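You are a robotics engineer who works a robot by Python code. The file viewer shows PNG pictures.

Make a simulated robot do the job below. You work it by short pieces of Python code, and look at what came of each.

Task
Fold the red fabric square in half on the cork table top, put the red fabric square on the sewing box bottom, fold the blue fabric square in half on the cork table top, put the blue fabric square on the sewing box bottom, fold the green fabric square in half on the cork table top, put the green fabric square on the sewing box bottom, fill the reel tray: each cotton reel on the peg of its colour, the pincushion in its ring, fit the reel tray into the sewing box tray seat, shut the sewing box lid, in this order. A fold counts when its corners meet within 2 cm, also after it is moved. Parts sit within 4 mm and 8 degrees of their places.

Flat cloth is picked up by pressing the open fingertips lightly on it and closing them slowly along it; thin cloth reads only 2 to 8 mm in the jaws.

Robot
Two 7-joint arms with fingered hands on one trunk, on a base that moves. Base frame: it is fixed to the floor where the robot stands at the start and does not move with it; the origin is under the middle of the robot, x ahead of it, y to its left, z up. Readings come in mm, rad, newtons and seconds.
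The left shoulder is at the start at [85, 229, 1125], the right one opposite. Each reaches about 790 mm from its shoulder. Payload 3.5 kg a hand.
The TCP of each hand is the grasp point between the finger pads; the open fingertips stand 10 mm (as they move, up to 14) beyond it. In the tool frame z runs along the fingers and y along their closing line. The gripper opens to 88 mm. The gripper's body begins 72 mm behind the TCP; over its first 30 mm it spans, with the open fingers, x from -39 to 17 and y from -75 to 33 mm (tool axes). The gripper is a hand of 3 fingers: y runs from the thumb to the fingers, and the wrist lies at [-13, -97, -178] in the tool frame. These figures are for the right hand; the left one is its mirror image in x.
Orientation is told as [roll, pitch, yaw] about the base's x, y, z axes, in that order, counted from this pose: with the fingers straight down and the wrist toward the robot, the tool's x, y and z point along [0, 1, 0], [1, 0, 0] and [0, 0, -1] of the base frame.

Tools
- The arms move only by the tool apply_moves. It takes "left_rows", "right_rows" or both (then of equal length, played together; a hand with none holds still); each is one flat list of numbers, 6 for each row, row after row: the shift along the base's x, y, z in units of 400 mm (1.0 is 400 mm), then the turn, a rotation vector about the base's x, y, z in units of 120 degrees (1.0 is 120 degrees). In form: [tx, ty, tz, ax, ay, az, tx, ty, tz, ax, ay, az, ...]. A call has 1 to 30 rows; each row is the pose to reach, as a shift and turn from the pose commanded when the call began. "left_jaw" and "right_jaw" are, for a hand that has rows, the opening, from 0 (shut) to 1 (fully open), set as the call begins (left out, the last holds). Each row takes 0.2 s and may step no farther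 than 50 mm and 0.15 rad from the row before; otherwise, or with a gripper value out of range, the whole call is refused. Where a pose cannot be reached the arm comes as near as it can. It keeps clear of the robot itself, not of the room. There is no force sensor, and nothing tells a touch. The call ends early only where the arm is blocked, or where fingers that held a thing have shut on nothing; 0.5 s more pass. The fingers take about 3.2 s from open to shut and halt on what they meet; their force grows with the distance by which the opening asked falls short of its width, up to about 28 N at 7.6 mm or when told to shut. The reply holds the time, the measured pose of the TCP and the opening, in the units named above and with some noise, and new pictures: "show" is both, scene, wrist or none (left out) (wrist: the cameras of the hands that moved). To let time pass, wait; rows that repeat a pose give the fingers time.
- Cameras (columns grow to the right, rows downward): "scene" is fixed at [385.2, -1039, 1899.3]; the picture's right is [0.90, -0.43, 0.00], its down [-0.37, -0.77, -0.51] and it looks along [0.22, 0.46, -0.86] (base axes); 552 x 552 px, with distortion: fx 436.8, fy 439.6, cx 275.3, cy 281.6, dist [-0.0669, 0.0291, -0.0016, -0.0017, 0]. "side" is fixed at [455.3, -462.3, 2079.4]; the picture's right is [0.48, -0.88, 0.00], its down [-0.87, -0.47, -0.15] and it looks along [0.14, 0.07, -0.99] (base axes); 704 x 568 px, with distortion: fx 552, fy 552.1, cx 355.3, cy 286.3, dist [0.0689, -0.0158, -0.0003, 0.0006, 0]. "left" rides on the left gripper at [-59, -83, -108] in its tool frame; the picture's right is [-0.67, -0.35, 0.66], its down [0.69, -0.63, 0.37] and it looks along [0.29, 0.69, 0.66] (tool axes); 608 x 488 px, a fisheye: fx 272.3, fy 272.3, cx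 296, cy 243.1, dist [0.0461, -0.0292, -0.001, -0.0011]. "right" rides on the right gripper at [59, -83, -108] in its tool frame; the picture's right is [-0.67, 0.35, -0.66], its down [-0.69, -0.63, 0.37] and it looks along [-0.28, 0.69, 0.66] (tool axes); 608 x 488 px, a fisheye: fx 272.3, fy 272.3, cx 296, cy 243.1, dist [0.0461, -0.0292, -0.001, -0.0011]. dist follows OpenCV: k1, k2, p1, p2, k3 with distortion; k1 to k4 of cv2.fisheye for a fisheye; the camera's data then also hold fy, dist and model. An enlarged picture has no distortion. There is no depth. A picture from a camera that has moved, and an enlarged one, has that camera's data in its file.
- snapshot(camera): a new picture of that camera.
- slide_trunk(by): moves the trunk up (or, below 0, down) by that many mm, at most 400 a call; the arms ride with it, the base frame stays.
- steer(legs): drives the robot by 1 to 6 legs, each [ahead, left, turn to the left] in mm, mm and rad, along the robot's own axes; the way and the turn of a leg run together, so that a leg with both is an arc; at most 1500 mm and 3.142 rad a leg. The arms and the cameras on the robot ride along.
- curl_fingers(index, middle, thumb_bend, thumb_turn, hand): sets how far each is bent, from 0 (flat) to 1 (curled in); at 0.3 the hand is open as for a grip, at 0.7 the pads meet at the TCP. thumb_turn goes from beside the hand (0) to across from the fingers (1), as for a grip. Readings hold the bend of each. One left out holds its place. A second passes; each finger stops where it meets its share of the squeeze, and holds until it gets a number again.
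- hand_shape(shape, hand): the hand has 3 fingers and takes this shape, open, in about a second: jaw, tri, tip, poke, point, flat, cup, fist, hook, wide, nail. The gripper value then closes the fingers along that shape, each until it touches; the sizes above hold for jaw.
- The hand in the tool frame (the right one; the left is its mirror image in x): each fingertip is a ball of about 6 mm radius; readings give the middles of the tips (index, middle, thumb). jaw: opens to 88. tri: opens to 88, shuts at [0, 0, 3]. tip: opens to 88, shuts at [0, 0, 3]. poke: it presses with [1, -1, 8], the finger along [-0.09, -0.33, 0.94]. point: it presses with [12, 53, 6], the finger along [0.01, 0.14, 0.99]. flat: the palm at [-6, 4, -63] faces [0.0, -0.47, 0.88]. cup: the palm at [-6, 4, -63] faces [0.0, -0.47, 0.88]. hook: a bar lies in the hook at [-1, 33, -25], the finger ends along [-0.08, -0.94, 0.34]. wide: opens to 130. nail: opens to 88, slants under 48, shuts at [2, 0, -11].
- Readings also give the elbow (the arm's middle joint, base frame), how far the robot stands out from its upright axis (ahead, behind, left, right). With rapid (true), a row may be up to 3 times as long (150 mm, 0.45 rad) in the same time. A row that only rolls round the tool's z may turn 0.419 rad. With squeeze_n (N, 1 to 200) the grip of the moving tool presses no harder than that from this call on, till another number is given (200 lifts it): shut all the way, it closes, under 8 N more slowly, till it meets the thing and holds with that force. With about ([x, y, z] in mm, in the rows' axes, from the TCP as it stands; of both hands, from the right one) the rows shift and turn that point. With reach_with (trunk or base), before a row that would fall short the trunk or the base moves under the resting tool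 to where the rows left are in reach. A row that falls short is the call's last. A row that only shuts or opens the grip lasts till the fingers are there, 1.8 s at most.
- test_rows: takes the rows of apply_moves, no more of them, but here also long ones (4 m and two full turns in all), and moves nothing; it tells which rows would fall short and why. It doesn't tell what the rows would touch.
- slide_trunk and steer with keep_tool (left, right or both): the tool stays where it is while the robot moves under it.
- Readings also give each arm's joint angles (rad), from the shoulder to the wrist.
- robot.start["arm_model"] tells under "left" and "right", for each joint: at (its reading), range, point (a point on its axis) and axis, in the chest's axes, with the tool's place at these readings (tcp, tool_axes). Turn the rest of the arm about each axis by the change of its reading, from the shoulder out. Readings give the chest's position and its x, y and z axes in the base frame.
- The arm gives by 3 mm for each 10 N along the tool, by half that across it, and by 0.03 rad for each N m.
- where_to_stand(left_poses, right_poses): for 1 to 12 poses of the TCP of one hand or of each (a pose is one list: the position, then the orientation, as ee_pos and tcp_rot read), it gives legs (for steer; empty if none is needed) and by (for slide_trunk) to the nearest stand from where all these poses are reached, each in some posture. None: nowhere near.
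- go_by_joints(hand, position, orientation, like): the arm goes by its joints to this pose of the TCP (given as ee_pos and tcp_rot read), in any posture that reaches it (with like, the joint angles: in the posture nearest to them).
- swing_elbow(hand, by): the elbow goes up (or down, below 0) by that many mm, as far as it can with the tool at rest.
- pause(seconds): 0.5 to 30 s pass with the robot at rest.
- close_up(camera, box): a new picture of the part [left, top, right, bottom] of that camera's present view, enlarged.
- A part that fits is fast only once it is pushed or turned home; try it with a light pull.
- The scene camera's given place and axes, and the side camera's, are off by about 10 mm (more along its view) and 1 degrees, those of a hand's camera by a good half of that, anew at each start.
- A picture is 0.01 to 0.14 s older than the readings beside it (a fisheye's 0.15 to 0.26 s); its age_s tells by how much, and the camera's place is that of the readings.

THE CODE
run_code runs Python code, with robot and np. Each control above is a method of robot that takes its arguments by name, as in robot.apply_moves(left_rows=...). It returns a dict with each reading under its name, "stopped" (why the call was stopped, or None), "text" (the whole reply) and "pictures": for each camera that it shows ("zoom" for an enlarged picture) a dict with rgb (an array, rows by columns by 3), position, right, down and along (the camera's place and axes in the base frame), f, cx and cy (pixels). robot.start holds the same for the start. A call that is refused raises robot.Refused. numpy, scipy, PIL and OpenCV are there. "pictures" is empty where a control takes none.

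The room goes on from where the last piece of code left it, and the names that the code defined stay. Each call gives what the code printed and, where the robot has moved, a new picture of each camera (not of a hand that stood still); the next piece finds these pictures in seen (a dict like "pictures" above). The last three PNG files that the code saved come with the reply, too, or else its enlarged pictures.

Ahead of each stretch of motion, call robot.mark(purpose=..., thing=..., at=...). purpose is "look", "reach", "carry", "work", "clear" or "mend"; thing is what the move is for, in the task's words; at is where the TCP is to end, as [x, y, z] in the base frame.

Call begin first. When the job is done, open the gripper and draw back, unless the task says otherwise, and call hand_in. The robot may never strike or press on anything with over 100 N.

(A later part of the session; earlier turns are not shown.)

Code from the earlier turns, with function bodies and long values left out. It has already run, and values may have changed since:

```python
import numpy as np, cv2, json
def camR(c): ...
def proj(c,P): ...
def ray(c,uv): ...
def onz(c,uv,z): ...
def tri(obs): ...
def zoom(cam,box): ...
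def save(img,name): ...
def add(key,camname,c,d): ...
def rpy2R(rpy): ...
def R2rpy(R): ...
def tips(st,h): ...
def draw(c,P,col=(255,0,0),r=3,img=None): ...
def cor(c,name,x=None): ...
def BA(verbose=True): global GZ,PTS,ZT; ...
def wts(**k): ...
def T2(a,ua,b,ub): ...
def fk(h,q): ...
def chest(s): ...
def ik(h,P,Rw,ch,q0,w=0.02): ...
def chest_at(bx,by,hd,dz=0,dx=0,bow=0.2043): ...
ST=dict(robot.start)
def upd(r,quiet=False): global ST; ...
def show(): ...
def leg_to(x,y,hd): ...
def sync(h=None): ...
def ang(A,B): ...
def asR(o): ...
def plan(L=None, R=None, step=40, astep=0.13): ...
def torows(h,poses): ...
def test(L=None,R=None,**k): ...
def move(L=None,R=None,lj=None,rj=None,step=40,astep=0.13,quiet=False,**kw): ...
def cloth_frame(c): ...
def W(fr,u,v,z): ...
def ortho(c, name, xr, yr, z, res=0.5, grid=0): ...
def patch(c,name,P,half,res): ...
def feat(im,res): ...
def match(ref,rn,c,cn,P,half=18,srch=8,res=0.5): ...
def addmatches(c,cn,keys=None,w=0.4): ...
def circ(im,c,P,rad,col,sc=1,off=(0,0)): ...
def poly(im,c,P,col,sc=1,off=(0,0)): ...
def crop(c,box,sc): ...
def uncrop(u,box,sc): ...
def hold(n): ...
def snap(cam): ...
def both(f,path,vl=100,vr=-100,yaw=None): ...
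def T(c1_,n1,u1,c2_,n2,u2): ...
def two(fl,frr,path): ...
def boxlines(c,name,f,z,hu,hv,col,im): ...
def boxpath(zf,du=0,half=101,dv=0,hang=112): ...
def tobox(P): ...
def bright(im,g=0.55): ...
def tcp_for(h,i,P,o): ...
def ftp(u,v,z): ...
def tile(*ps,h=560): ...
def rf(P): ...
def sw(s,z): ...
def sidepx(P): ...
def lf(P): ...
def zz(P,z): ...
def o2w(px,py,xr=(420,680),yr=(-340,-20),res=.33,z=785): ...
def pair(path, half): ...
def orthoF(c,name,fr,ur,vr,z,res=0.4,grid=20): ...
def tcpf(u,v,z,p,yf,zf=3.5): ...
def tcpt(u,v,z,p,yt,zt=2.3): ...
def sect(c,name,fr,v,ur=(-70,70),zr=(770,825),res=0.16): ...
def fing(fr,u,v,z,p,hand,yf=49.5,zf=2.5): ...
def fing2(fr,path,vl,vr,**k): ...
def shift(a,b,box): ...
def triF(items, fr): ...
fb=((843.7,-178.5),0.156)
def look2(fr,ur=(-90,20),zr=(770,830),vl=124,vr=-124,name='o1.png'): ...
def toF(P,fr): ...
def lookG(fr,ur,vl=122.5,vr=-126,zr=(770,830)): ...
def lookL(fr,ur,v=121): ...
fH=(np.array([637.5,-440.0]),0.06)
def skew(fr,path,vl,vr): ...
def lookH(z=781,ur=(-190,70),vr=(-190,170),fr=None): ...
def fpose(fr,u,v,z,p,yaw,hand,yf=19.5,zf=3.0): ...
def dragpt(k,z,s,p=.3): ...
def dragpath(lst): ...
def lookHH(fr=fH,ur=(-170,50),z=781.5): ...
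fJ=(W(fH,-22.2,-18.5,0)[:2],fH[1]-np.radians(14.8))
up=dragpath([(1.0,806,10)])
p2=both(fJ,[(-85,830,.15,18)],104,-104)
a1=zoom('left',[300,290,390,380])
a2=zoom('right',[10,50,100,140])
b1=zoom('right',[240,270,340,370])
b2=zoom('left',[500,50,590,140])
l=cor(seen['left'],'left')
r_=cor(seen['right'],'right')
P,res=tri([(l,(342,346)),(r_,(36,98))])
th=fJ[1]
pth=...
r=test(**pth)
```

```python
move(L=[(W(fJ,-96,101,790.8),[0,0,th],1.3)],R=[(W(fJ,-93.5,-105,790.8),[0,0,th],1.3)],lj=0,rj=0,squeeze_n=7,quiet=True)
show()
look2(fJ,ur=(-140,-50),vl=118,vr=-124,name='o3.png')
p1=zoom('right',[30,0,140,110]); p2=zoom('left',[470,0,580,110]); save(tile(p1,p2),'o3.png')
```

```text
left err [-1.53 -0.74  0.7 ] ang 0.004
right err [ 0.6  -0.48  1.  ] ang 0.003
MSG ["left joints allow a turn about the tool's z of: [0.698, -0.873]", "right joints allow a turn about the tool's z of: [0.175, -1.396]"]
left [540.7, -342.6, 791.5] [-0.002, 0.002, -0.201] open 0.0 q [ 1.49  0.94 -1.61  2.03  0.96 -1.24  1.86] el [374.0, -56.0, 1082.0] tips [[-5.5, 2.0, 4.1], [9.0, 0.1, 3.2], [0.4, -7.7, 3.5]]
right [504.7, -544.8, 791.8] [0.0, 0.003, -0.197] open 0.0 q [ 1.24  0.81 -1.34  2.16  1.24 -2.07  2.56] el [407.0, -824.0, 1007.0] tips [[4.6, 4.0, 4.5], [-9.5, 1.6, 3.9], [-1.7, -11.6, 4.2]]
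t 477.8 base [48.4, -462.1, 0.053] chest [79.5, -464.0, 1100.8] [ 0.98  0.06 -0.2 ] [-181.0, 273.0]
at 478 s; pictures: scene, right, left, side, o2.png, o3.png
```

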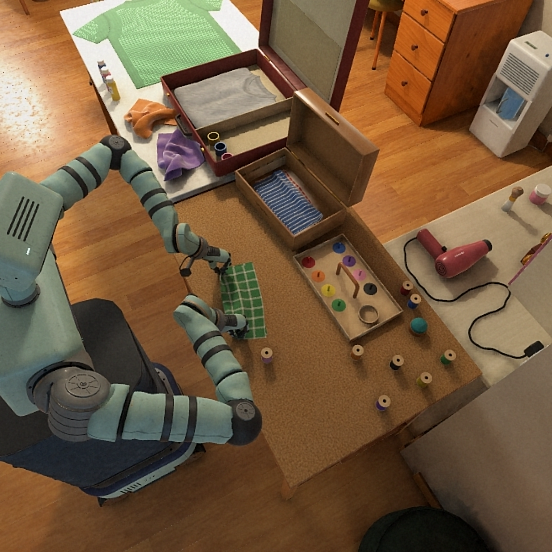

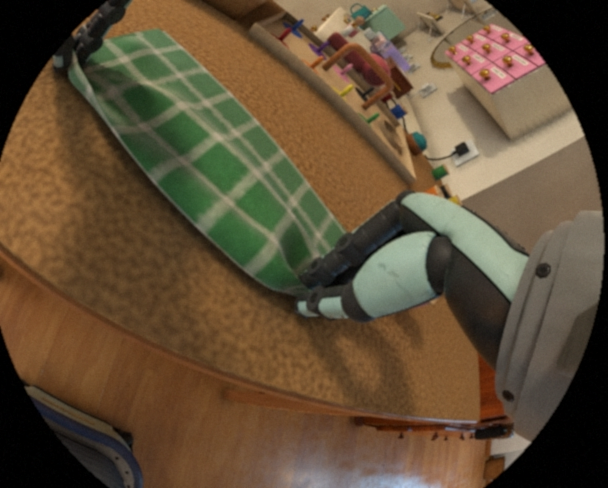

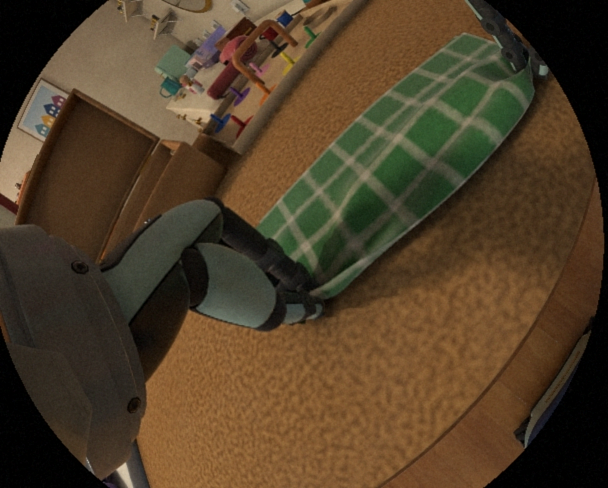

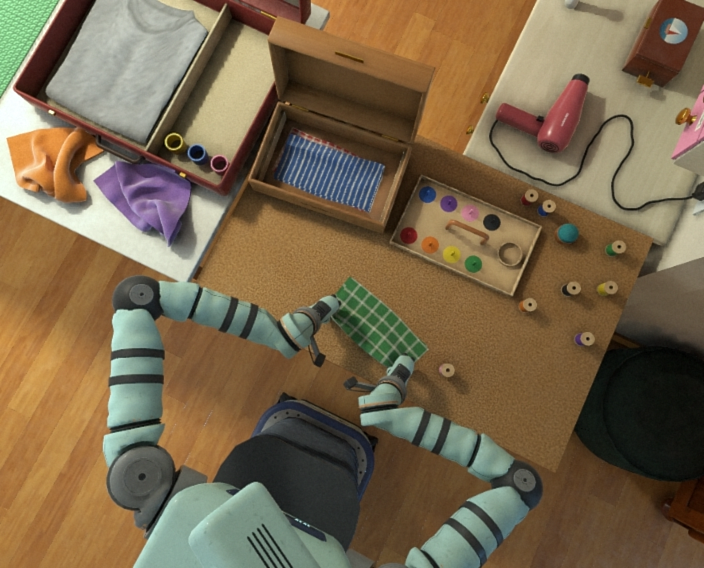

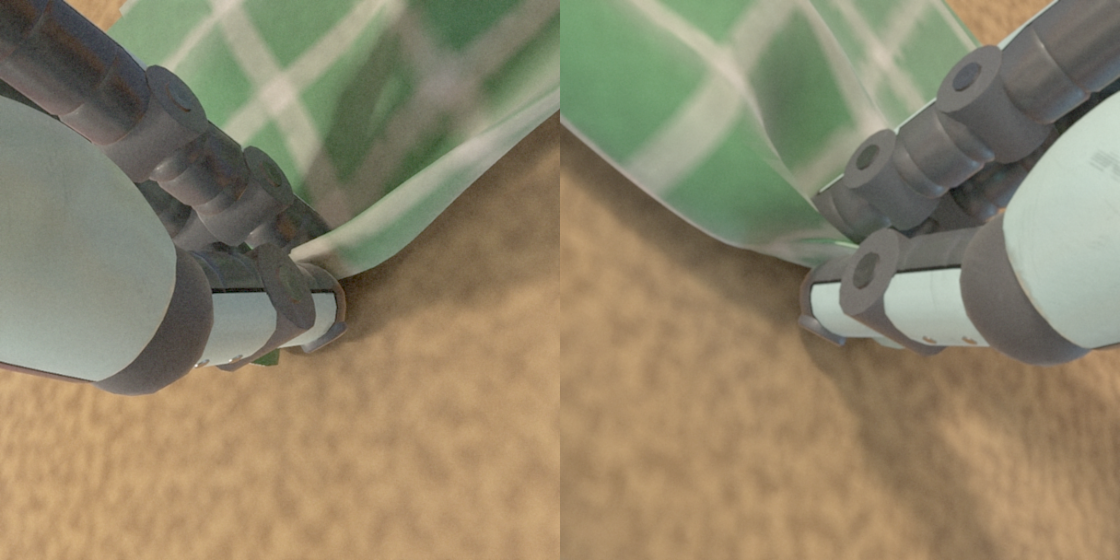

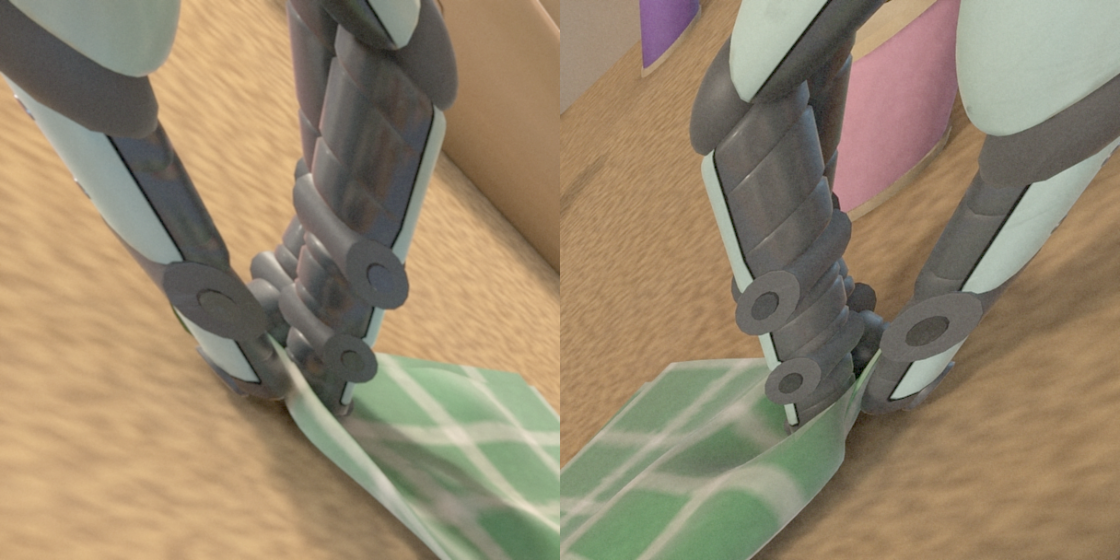

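```python
robot.mark(purpose="carry", thing="green fabric square", at=[float(x) for x in W(fb,-45,0,808)])
cJ=lambda u: W(fJ,u,-2,0)[:2]
hf=102.8
pth=pair([(*cJ(-94),803,th,0,6),(*cJ(-87),830,th,0,12),(*cJ(-65),872,th,0,16),(*cJ(-35),918,th,0,18),(612,-425,975,0.106,0,22)],hf)
move(**pth,quiet=True)
p1=zoom('left',[290,200,470,420]); p2=zoom('right',[140,200,340,420]); p5=zoom('scene',[190,200,320,340])
save(tile(p1,p2,p5),'o1.png')
```

```text
left err [ 0.18 -0.42  0.  ] ang 0.005
right err [ 0.92  0.12 -0.1 ] ang 0.004
MSG ["left joints allow a turn about the tool's z of: [2.269, -1.571]", "right joints allow a turn about the tool's z of: [1.571, -2.269]"]
at 483 s; pictures: scene, right, left, side, o1.png
```

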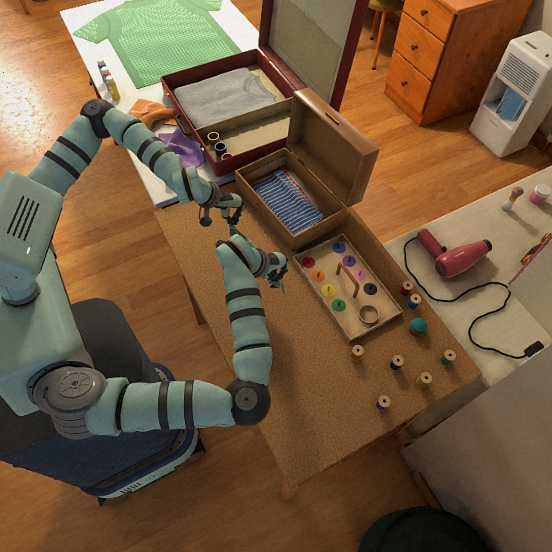

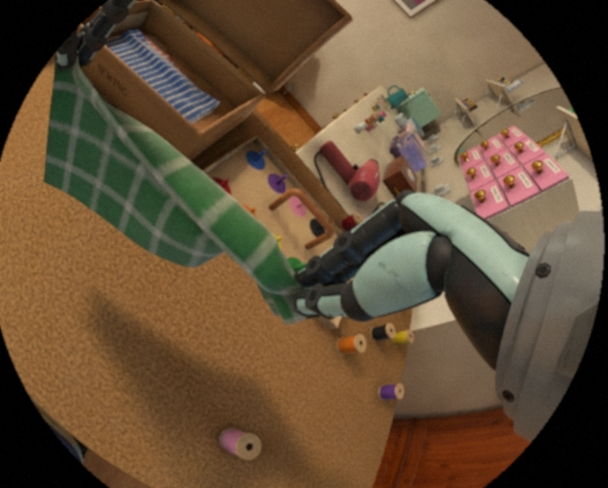

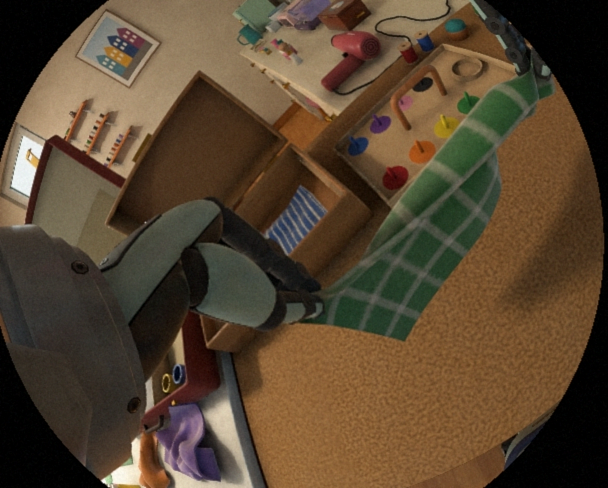

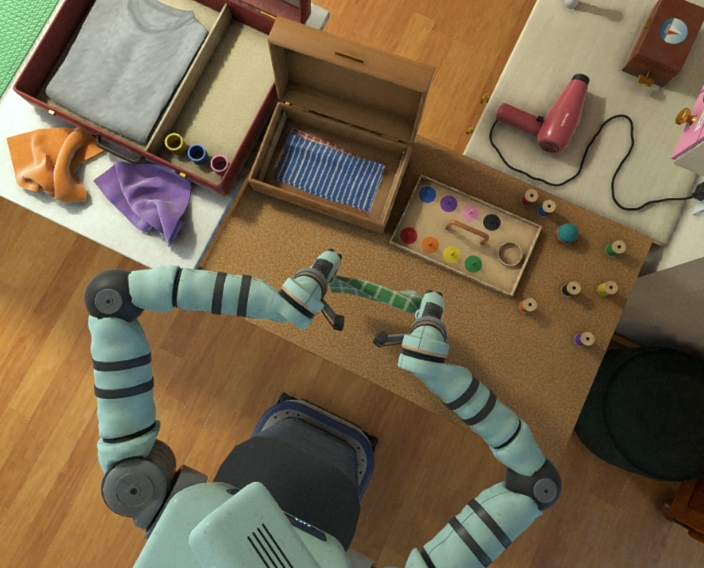

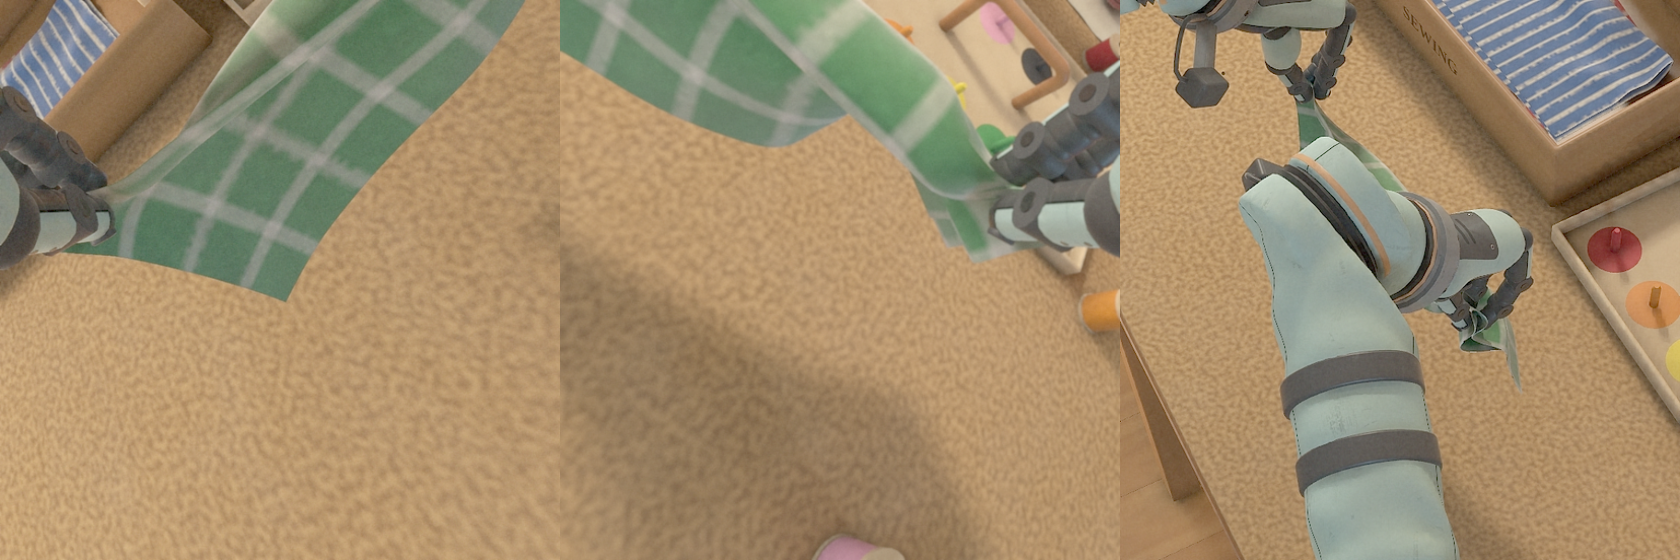

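```python
upd(robot.steer(legs=[leg_to(174,-268,0.10)]),quiet=True); sync()
print(tobox(ST['left_ee_pos']),tobox(ST['right_ee_pos']),ST['robot x, y, heading'])
pth=both(fb,[(-45,972,0,20),(20,945,0,16)],104.5,-101)
test(**both(fb,[(-45,972,0,20),(20,945,0,16),(68,925,-.08,12),(72,900,0,10)],104.5,-101))
move(**pth,quiet=True)
p1=zoom('left',[290,80,608,420]); p2=zoom('right',[0,80,340,420]); p5=zoom('scene',[235,115,365,255])
save(tile(p1,p2,p5),'o1.png')
```

```text
[-108.49   90.96  974.9 ] [-107.72 -114.66  974.8 ] [179.6, -277.8, 0.107]
17 rows: every row is in reach
left fingertips at the last pose, as now bent (base frame): [[903.0, -69.0, 896.0], [898.0, -55.0, 897.0], [892.0, -65.0, 897.0]]
right fingertips at the last pose, as now bent (base frame): [[930.0, -260.0, 897.0], [935.0, -276.0, 896.0], [923.0, -270.0, 896.0]]
left err [ 0.38 -0.24  0.1 ] ang 0.004
right err [-0.45 -0.13 -0.5 ] ang 0.004
MSG ["left joints allow a turn about the tool's z of: [1.396, -1.222]", "right joints allow a turn about the tool's z of: [1.047, -1.047]"]
at 489 s; pictures: scene, right, left, side, o1.png
```

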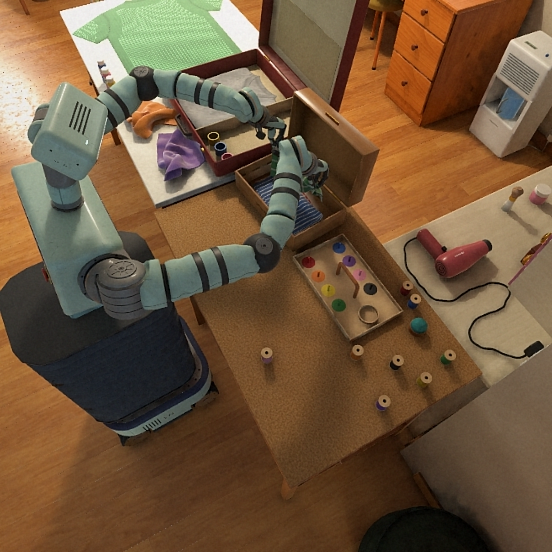

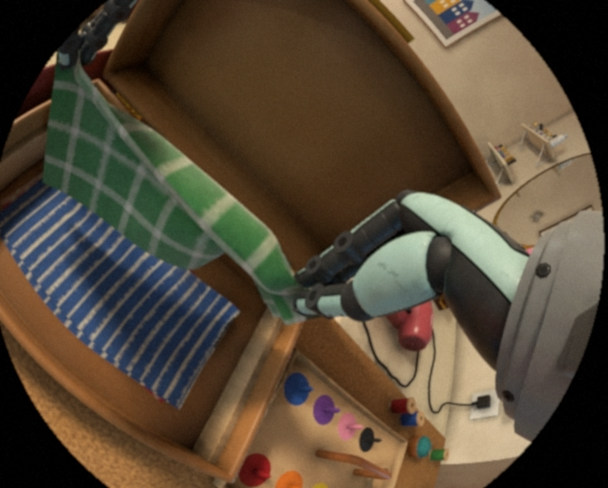

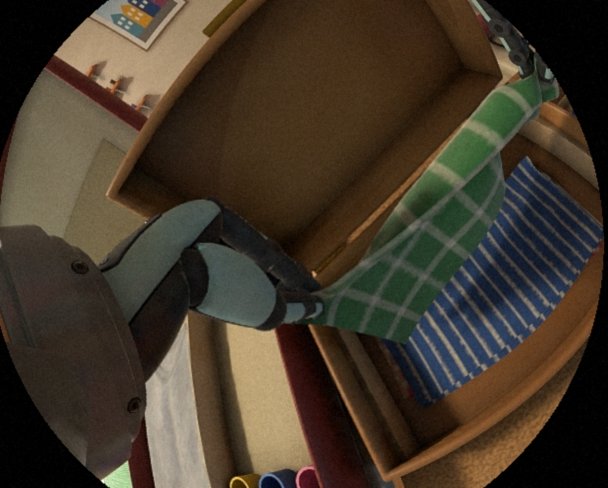

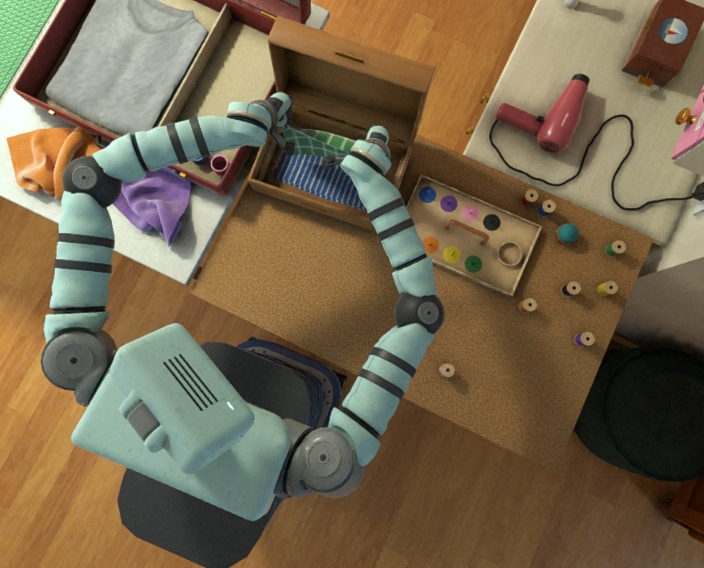

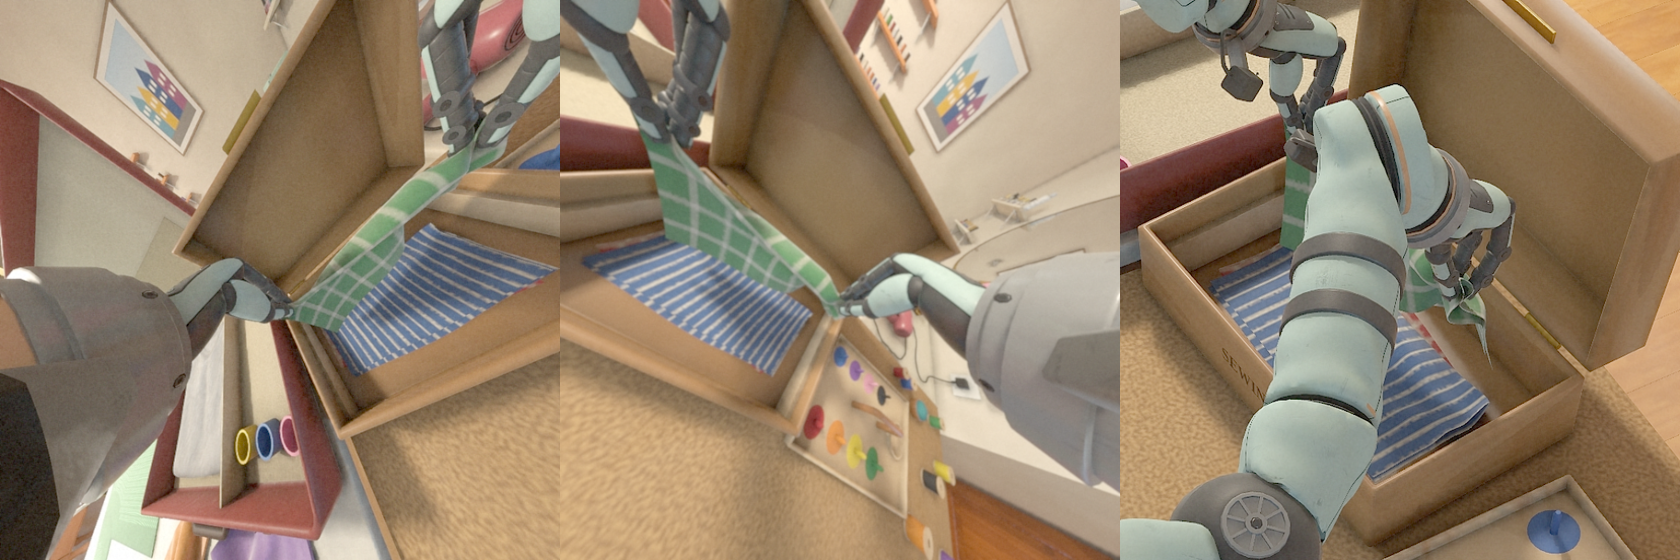

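```python
l=cor(seen['left'],'left'); r_=cor(seen['right'],'right')
P,res=tri([(l,(405,341)),(r_,(43,180))]); print('L corner',tobox(P),res)
q1=zoom('scene',[295,165,345,215]); q2=zoom('right',[170,220,320,340]); q3=zoom('left',[450,60,570,250])
save(tile(q1,q2,q3),'o1.png')
s_=cor(q1,'scene')
for v in (-110,-120,-130):
    pass
save(np.hstack([sect(p5,'scene',fb,-120,ur=(-40,110),zr=(790,970),res=0.3),sect(q2,'right',fb,-120,ur=(-40,110),zr=(790,970),res=0.3),sect(q3,'left',fb,-120,ur=(-40,110),zr=(790,970),res=0.3)]),'o2.png')
```

```text
L corner [ -5.85  96.24 834.85] [0.19 0.19]
at 489 s; pictures: o1.png, o2.png
```

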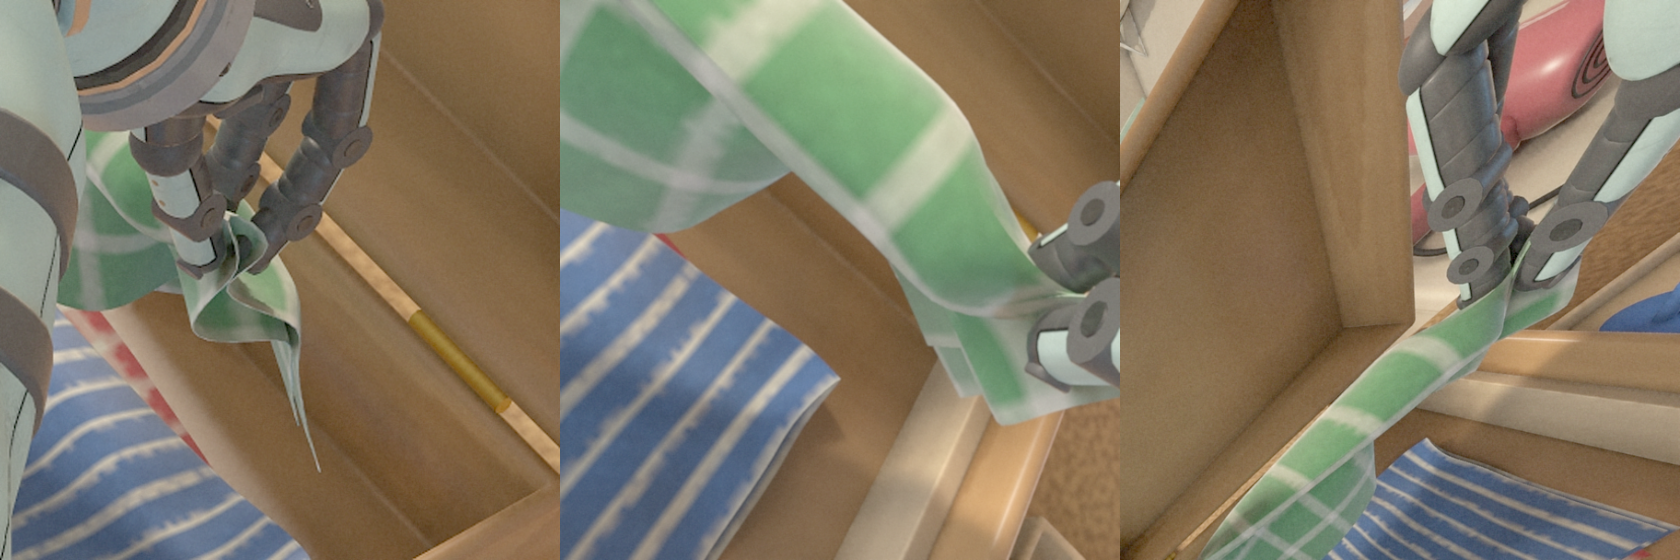

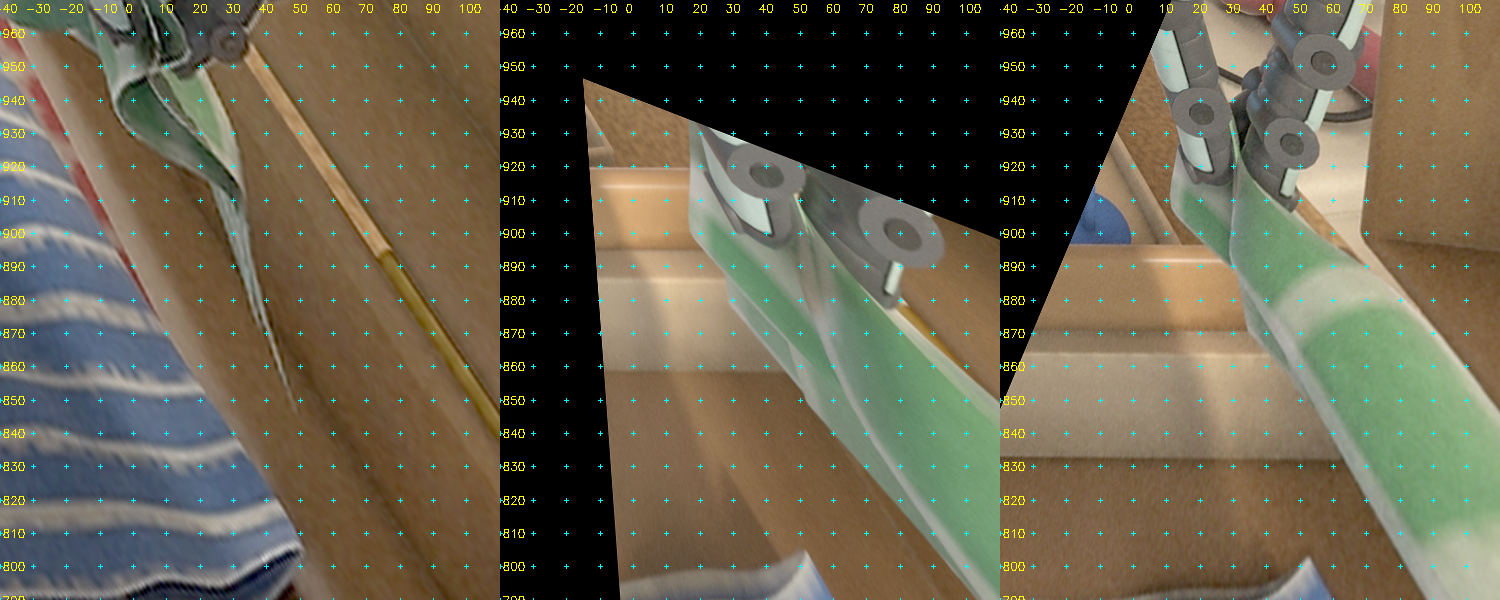

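```python
q2b=zoom('right',[250,270,300,320]); q1b=zoom('scene',[312,185,332,212]); q4=zoom('right',[25,140,85,210]); q5=zoom('left',[370,300,430,360]); q6=zoom('side',[270,115,400,185])
save(tile(q1b,q2b,q4,q5,h=450),'o1.png'); save(tile(q6,h=600),'o2.png')
print([p['rgb'].shape for p in (q1,q2,q1b,q2b)])
k1=q1['rgb'].shape[0]/560; k2=q2['rgb'].shape[0]/560
for a in [(297,425),(318,470)]:
    for b in [(400,396),(370,345)]:
        P,res=tri([(cor(q1,'scene'),np.array(a)*k1),(cor(q2,'right'),np.array(b)*k2)]); print(a,b,np.round(tobox(P),1),res)
```

```text
[(552, 552, 3), (608, 608, 3), (552, 552, 3), (608, 608, 3)]
(297, 425) (400, 396) [  33.6 -122.6  874.9] [1.97 1.97]
(297, 425) (370, 345) [  43.5 -114.4  863.1] [0.23 0.23]
(318, 470) (400, 396) [  39.6 -129.3  861. ] [0.12 0.12]
(318, 470) (370, 345) [  50.2 -120.6  848.2] [2.52 2.52]
at 489 s; pictures: o1.png, o2.png
```

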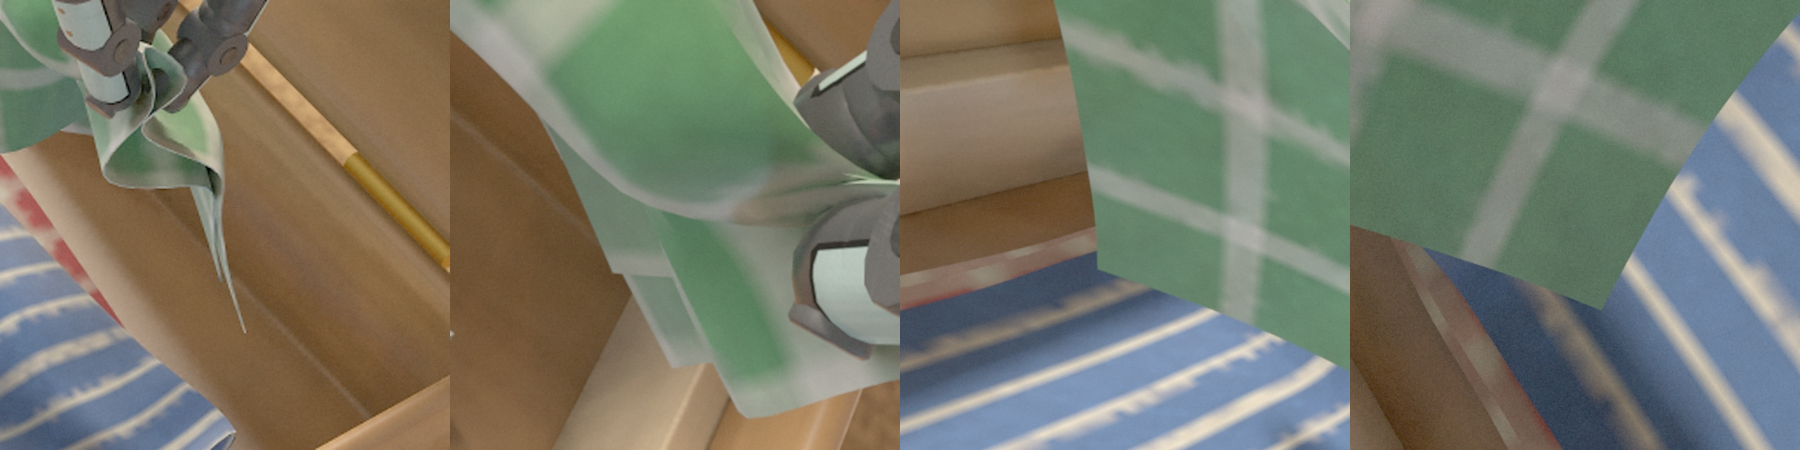

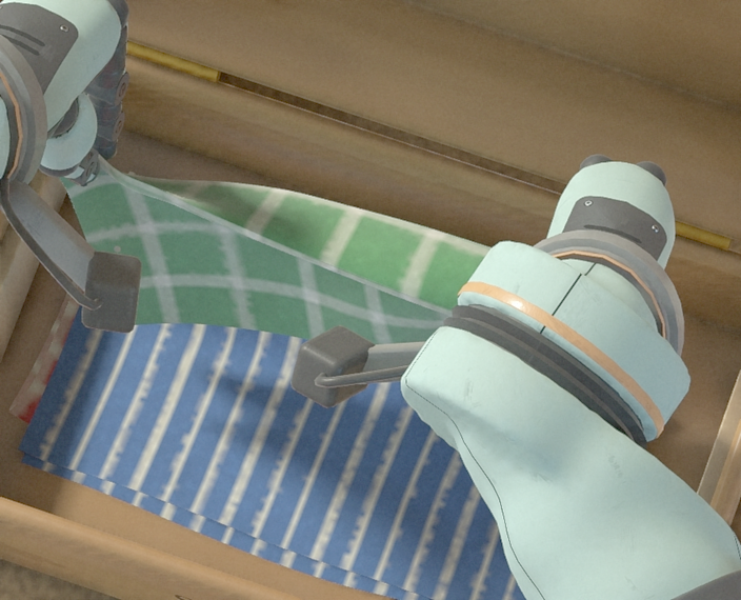

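```python
def lr(fr,path,vl,vr):
    return dict(L=[(W(fr,ul,vl,zl),[0,p,fr[1]],s) for ul,zl,ur,zr,p,s in path],R=[(W(fr,ur_,vr,zr),[0,p,fr[1]],s) for ul,zl,ur_,zr,p,s in path])
pth=lr(fb,[(76,926,58,918,-.2,16),(80,903,62,888,-.2,10),(45,896,40,878,-.15,12),(12,868,12,856,-.08,13)],106,-98.5)
r=test(**pth)
if 'every row' in r['text']:
    move(**pth,quiet=True)
    p5=zoom('scene',[235,115,365,255]); q6=zoom('side',[250,100,420,230])
    save(tile(p5,q6),'o1.png')
```

```text
15 rows: every row is in reach
left fingertips at the last pose, as now bent (base frame): [[843.0, -77.0, 864.0], [839.0, -63.0, 865.0], [833.0, -73.0, 864.0]]
right fingertips at the last pose, as now bent (base frame): [[871.0, -267.0, 853.0], [875.0, -283.0, 852.0], [863.0, -277.0, 851.0]]
left err [ 0.41 -0.18 -0.7 ] ang 0.005
right err [ 0.14 -0.56 -0.7 ] ang 0.001
MSG ["left joints allow a turn about the tool's z of: [1.571, -1.396]", "right joints allow a turn about the tool's z of: [1.047, -1.222]"]
at 492 s; pictures: scene, right, left, side, o1.png
```

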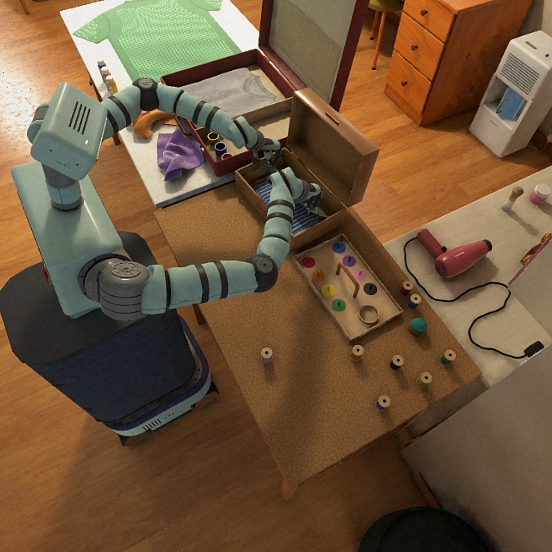

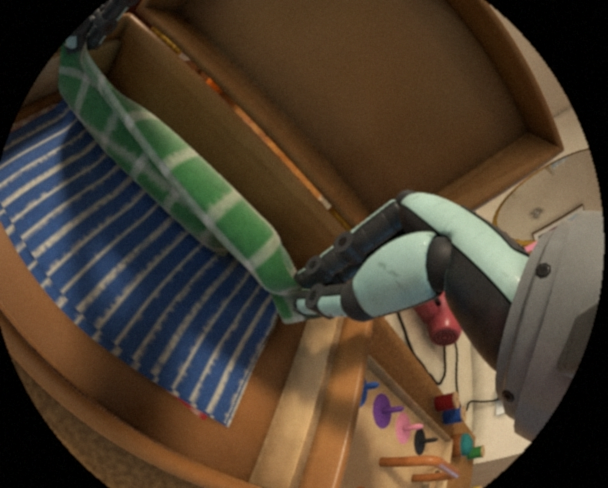

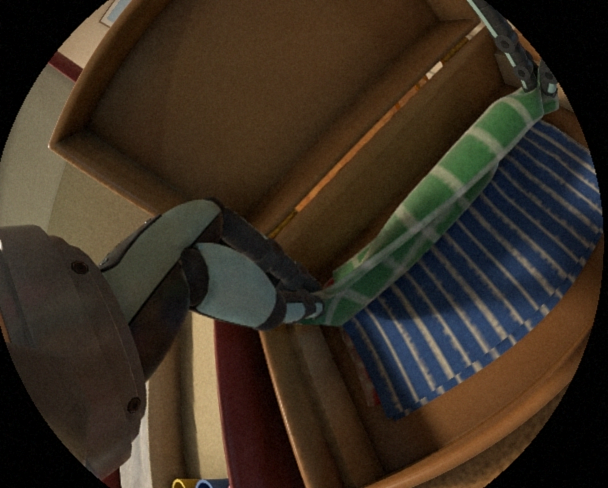

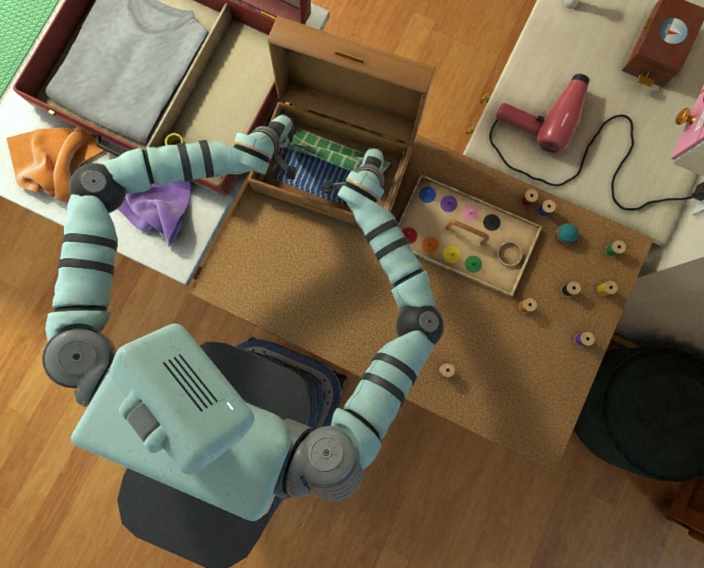

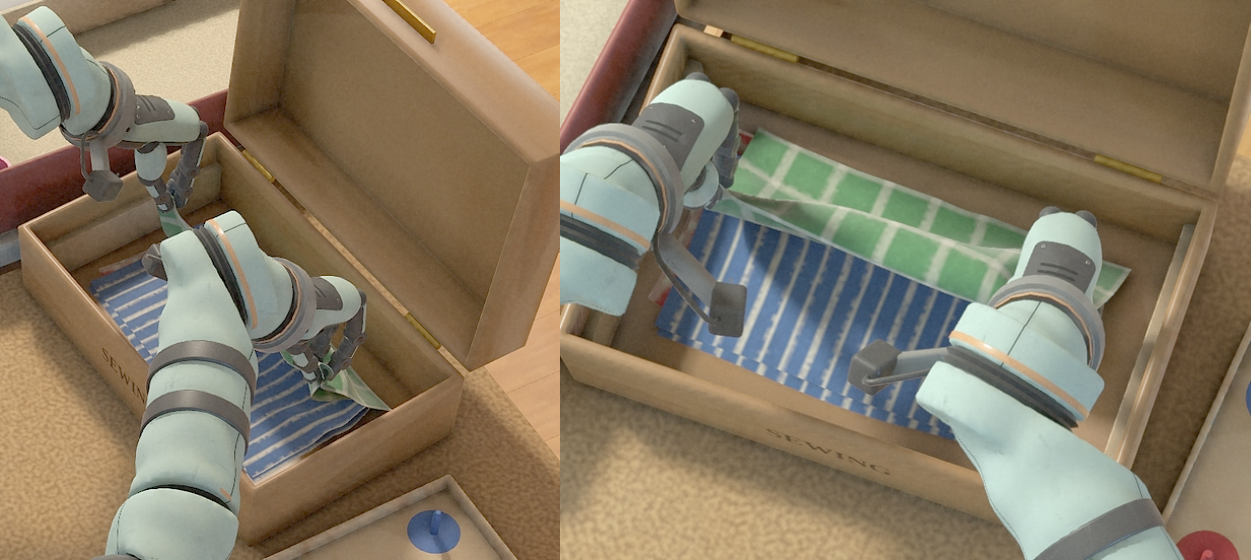

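```python
move(**lr(fb,[(-22,832,-14,827,-.02,12),(-43,810,-33,811,0,9)],106,-98.5),quiet=True)
def lookB(z=797):
    p5=zoom('scene',[235,125,365,255]); ps=zoom('side',[235,75,425,245])
    save(np.hstack([orthoF(ps,'side',fb,(-110,120),(-175,175),z,0.42),orthoF(p5,'scene',fb,(-110,120),(-175,175),z,0.42)]),'o1.png')
    a=snap('left'); b=snap('right')
    save(np.hstack([orthoF(a,'left',fb,(-110,120),(-175,175),z,0.42),orthoF(b,'right',fb,(-110,120),(-175,175),z,0.42)]),'o2.png')
lookB()
```

```text
left err [-0.05 -0.33  0.2 ] ang 0.006
right err [-0.6   0.33  0.  ] ang 0.002
MSG ["left joints allow a turn about the tool's z of: [0.698, -1.571]", "right joints allow a turn about the tool's z of: [1.396, -1.571]"]
at 494 s; pictures: scene, right, left, side, o1.png, o2.png
```

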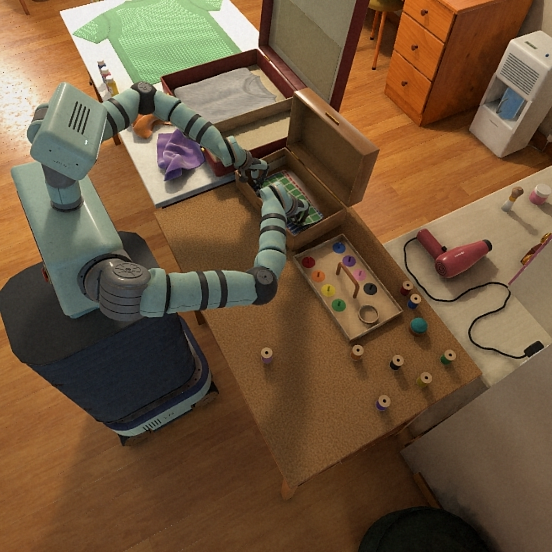

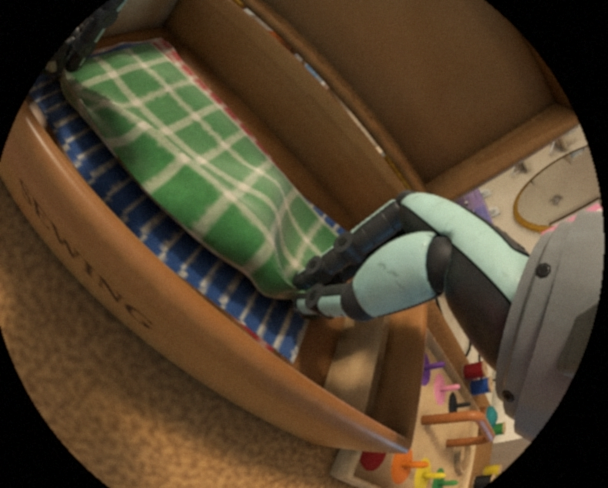

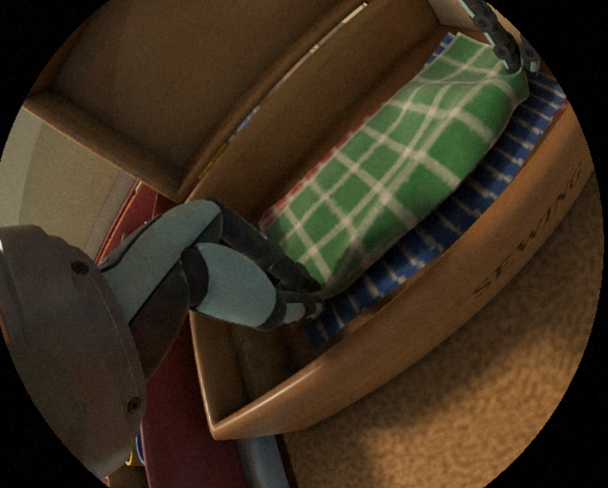

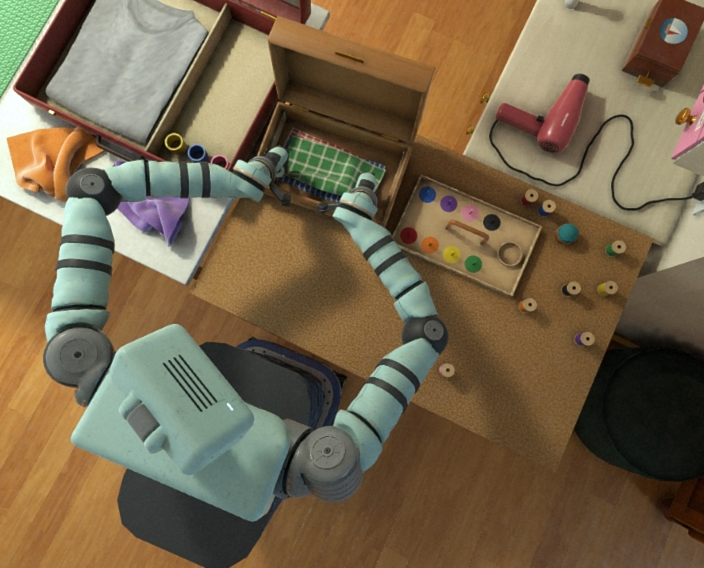

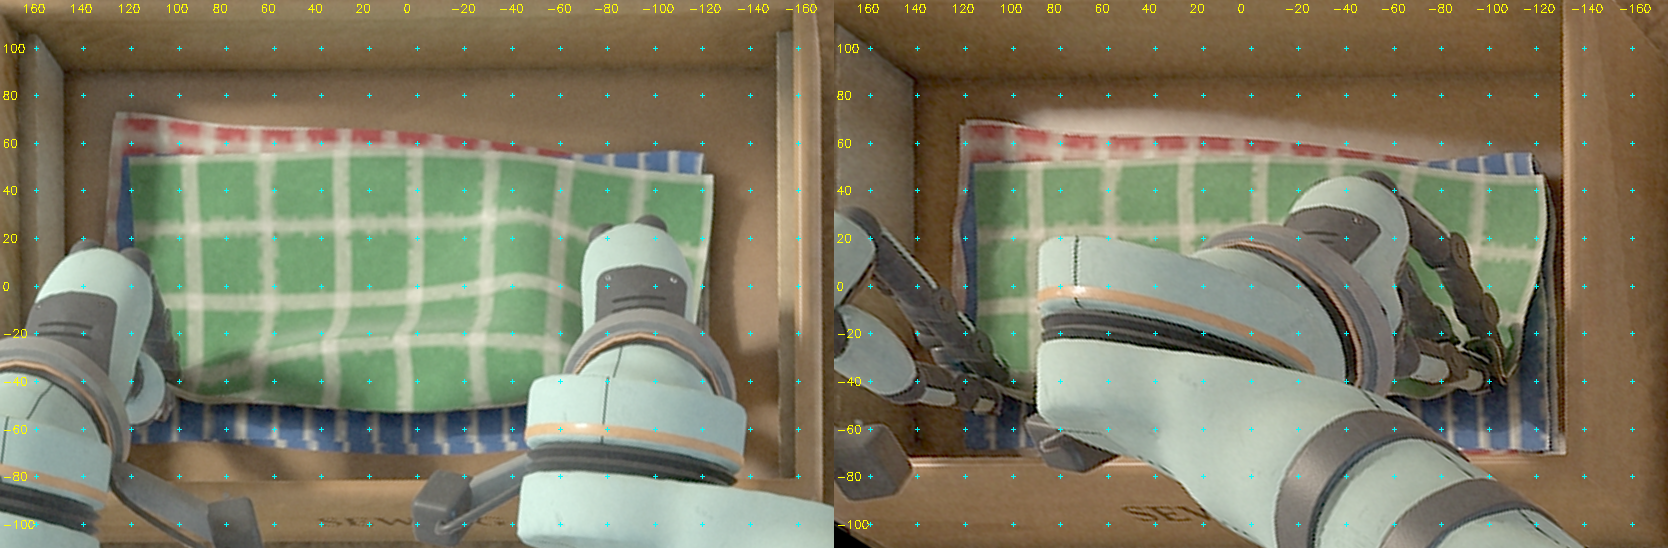

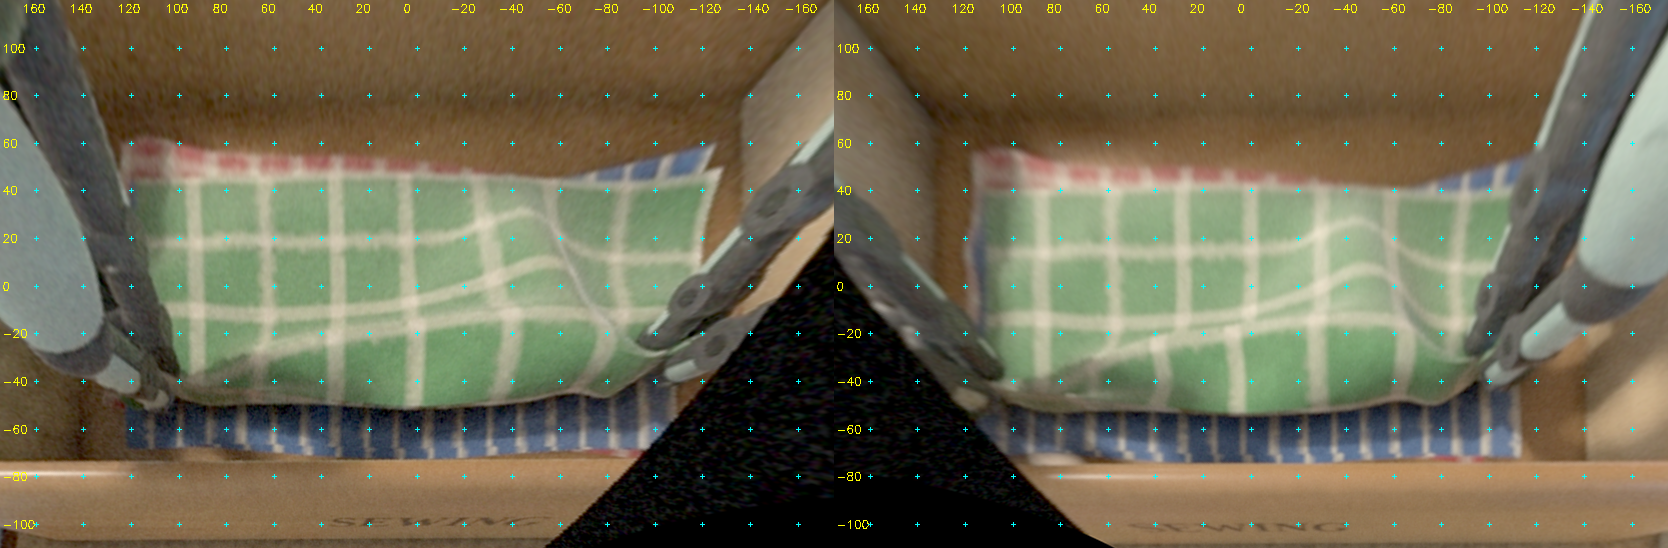

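```python
q1=zoom('scene',[295,195,335,235]); q2=zoom('side',[360,150,400,195]); q3=zoom('side',[272,115,312,160]); q4=zoom('left',[420,15,510,105]); q5=zoom('right',[90,15,190,105]); q7=zoom('left',[240,190,320,270])
save(np.vstack([tile(q1,h=500)[:, :500],]),'o3.png')
save(tile(q1,q2,q3,h=520),'o1.png'); save(tile(q4,q5,q7,h=520),'o2.png')
import os; os.remove('o3.png')
```

```text
at 494 s; pictures: o1.png, o2.png
```

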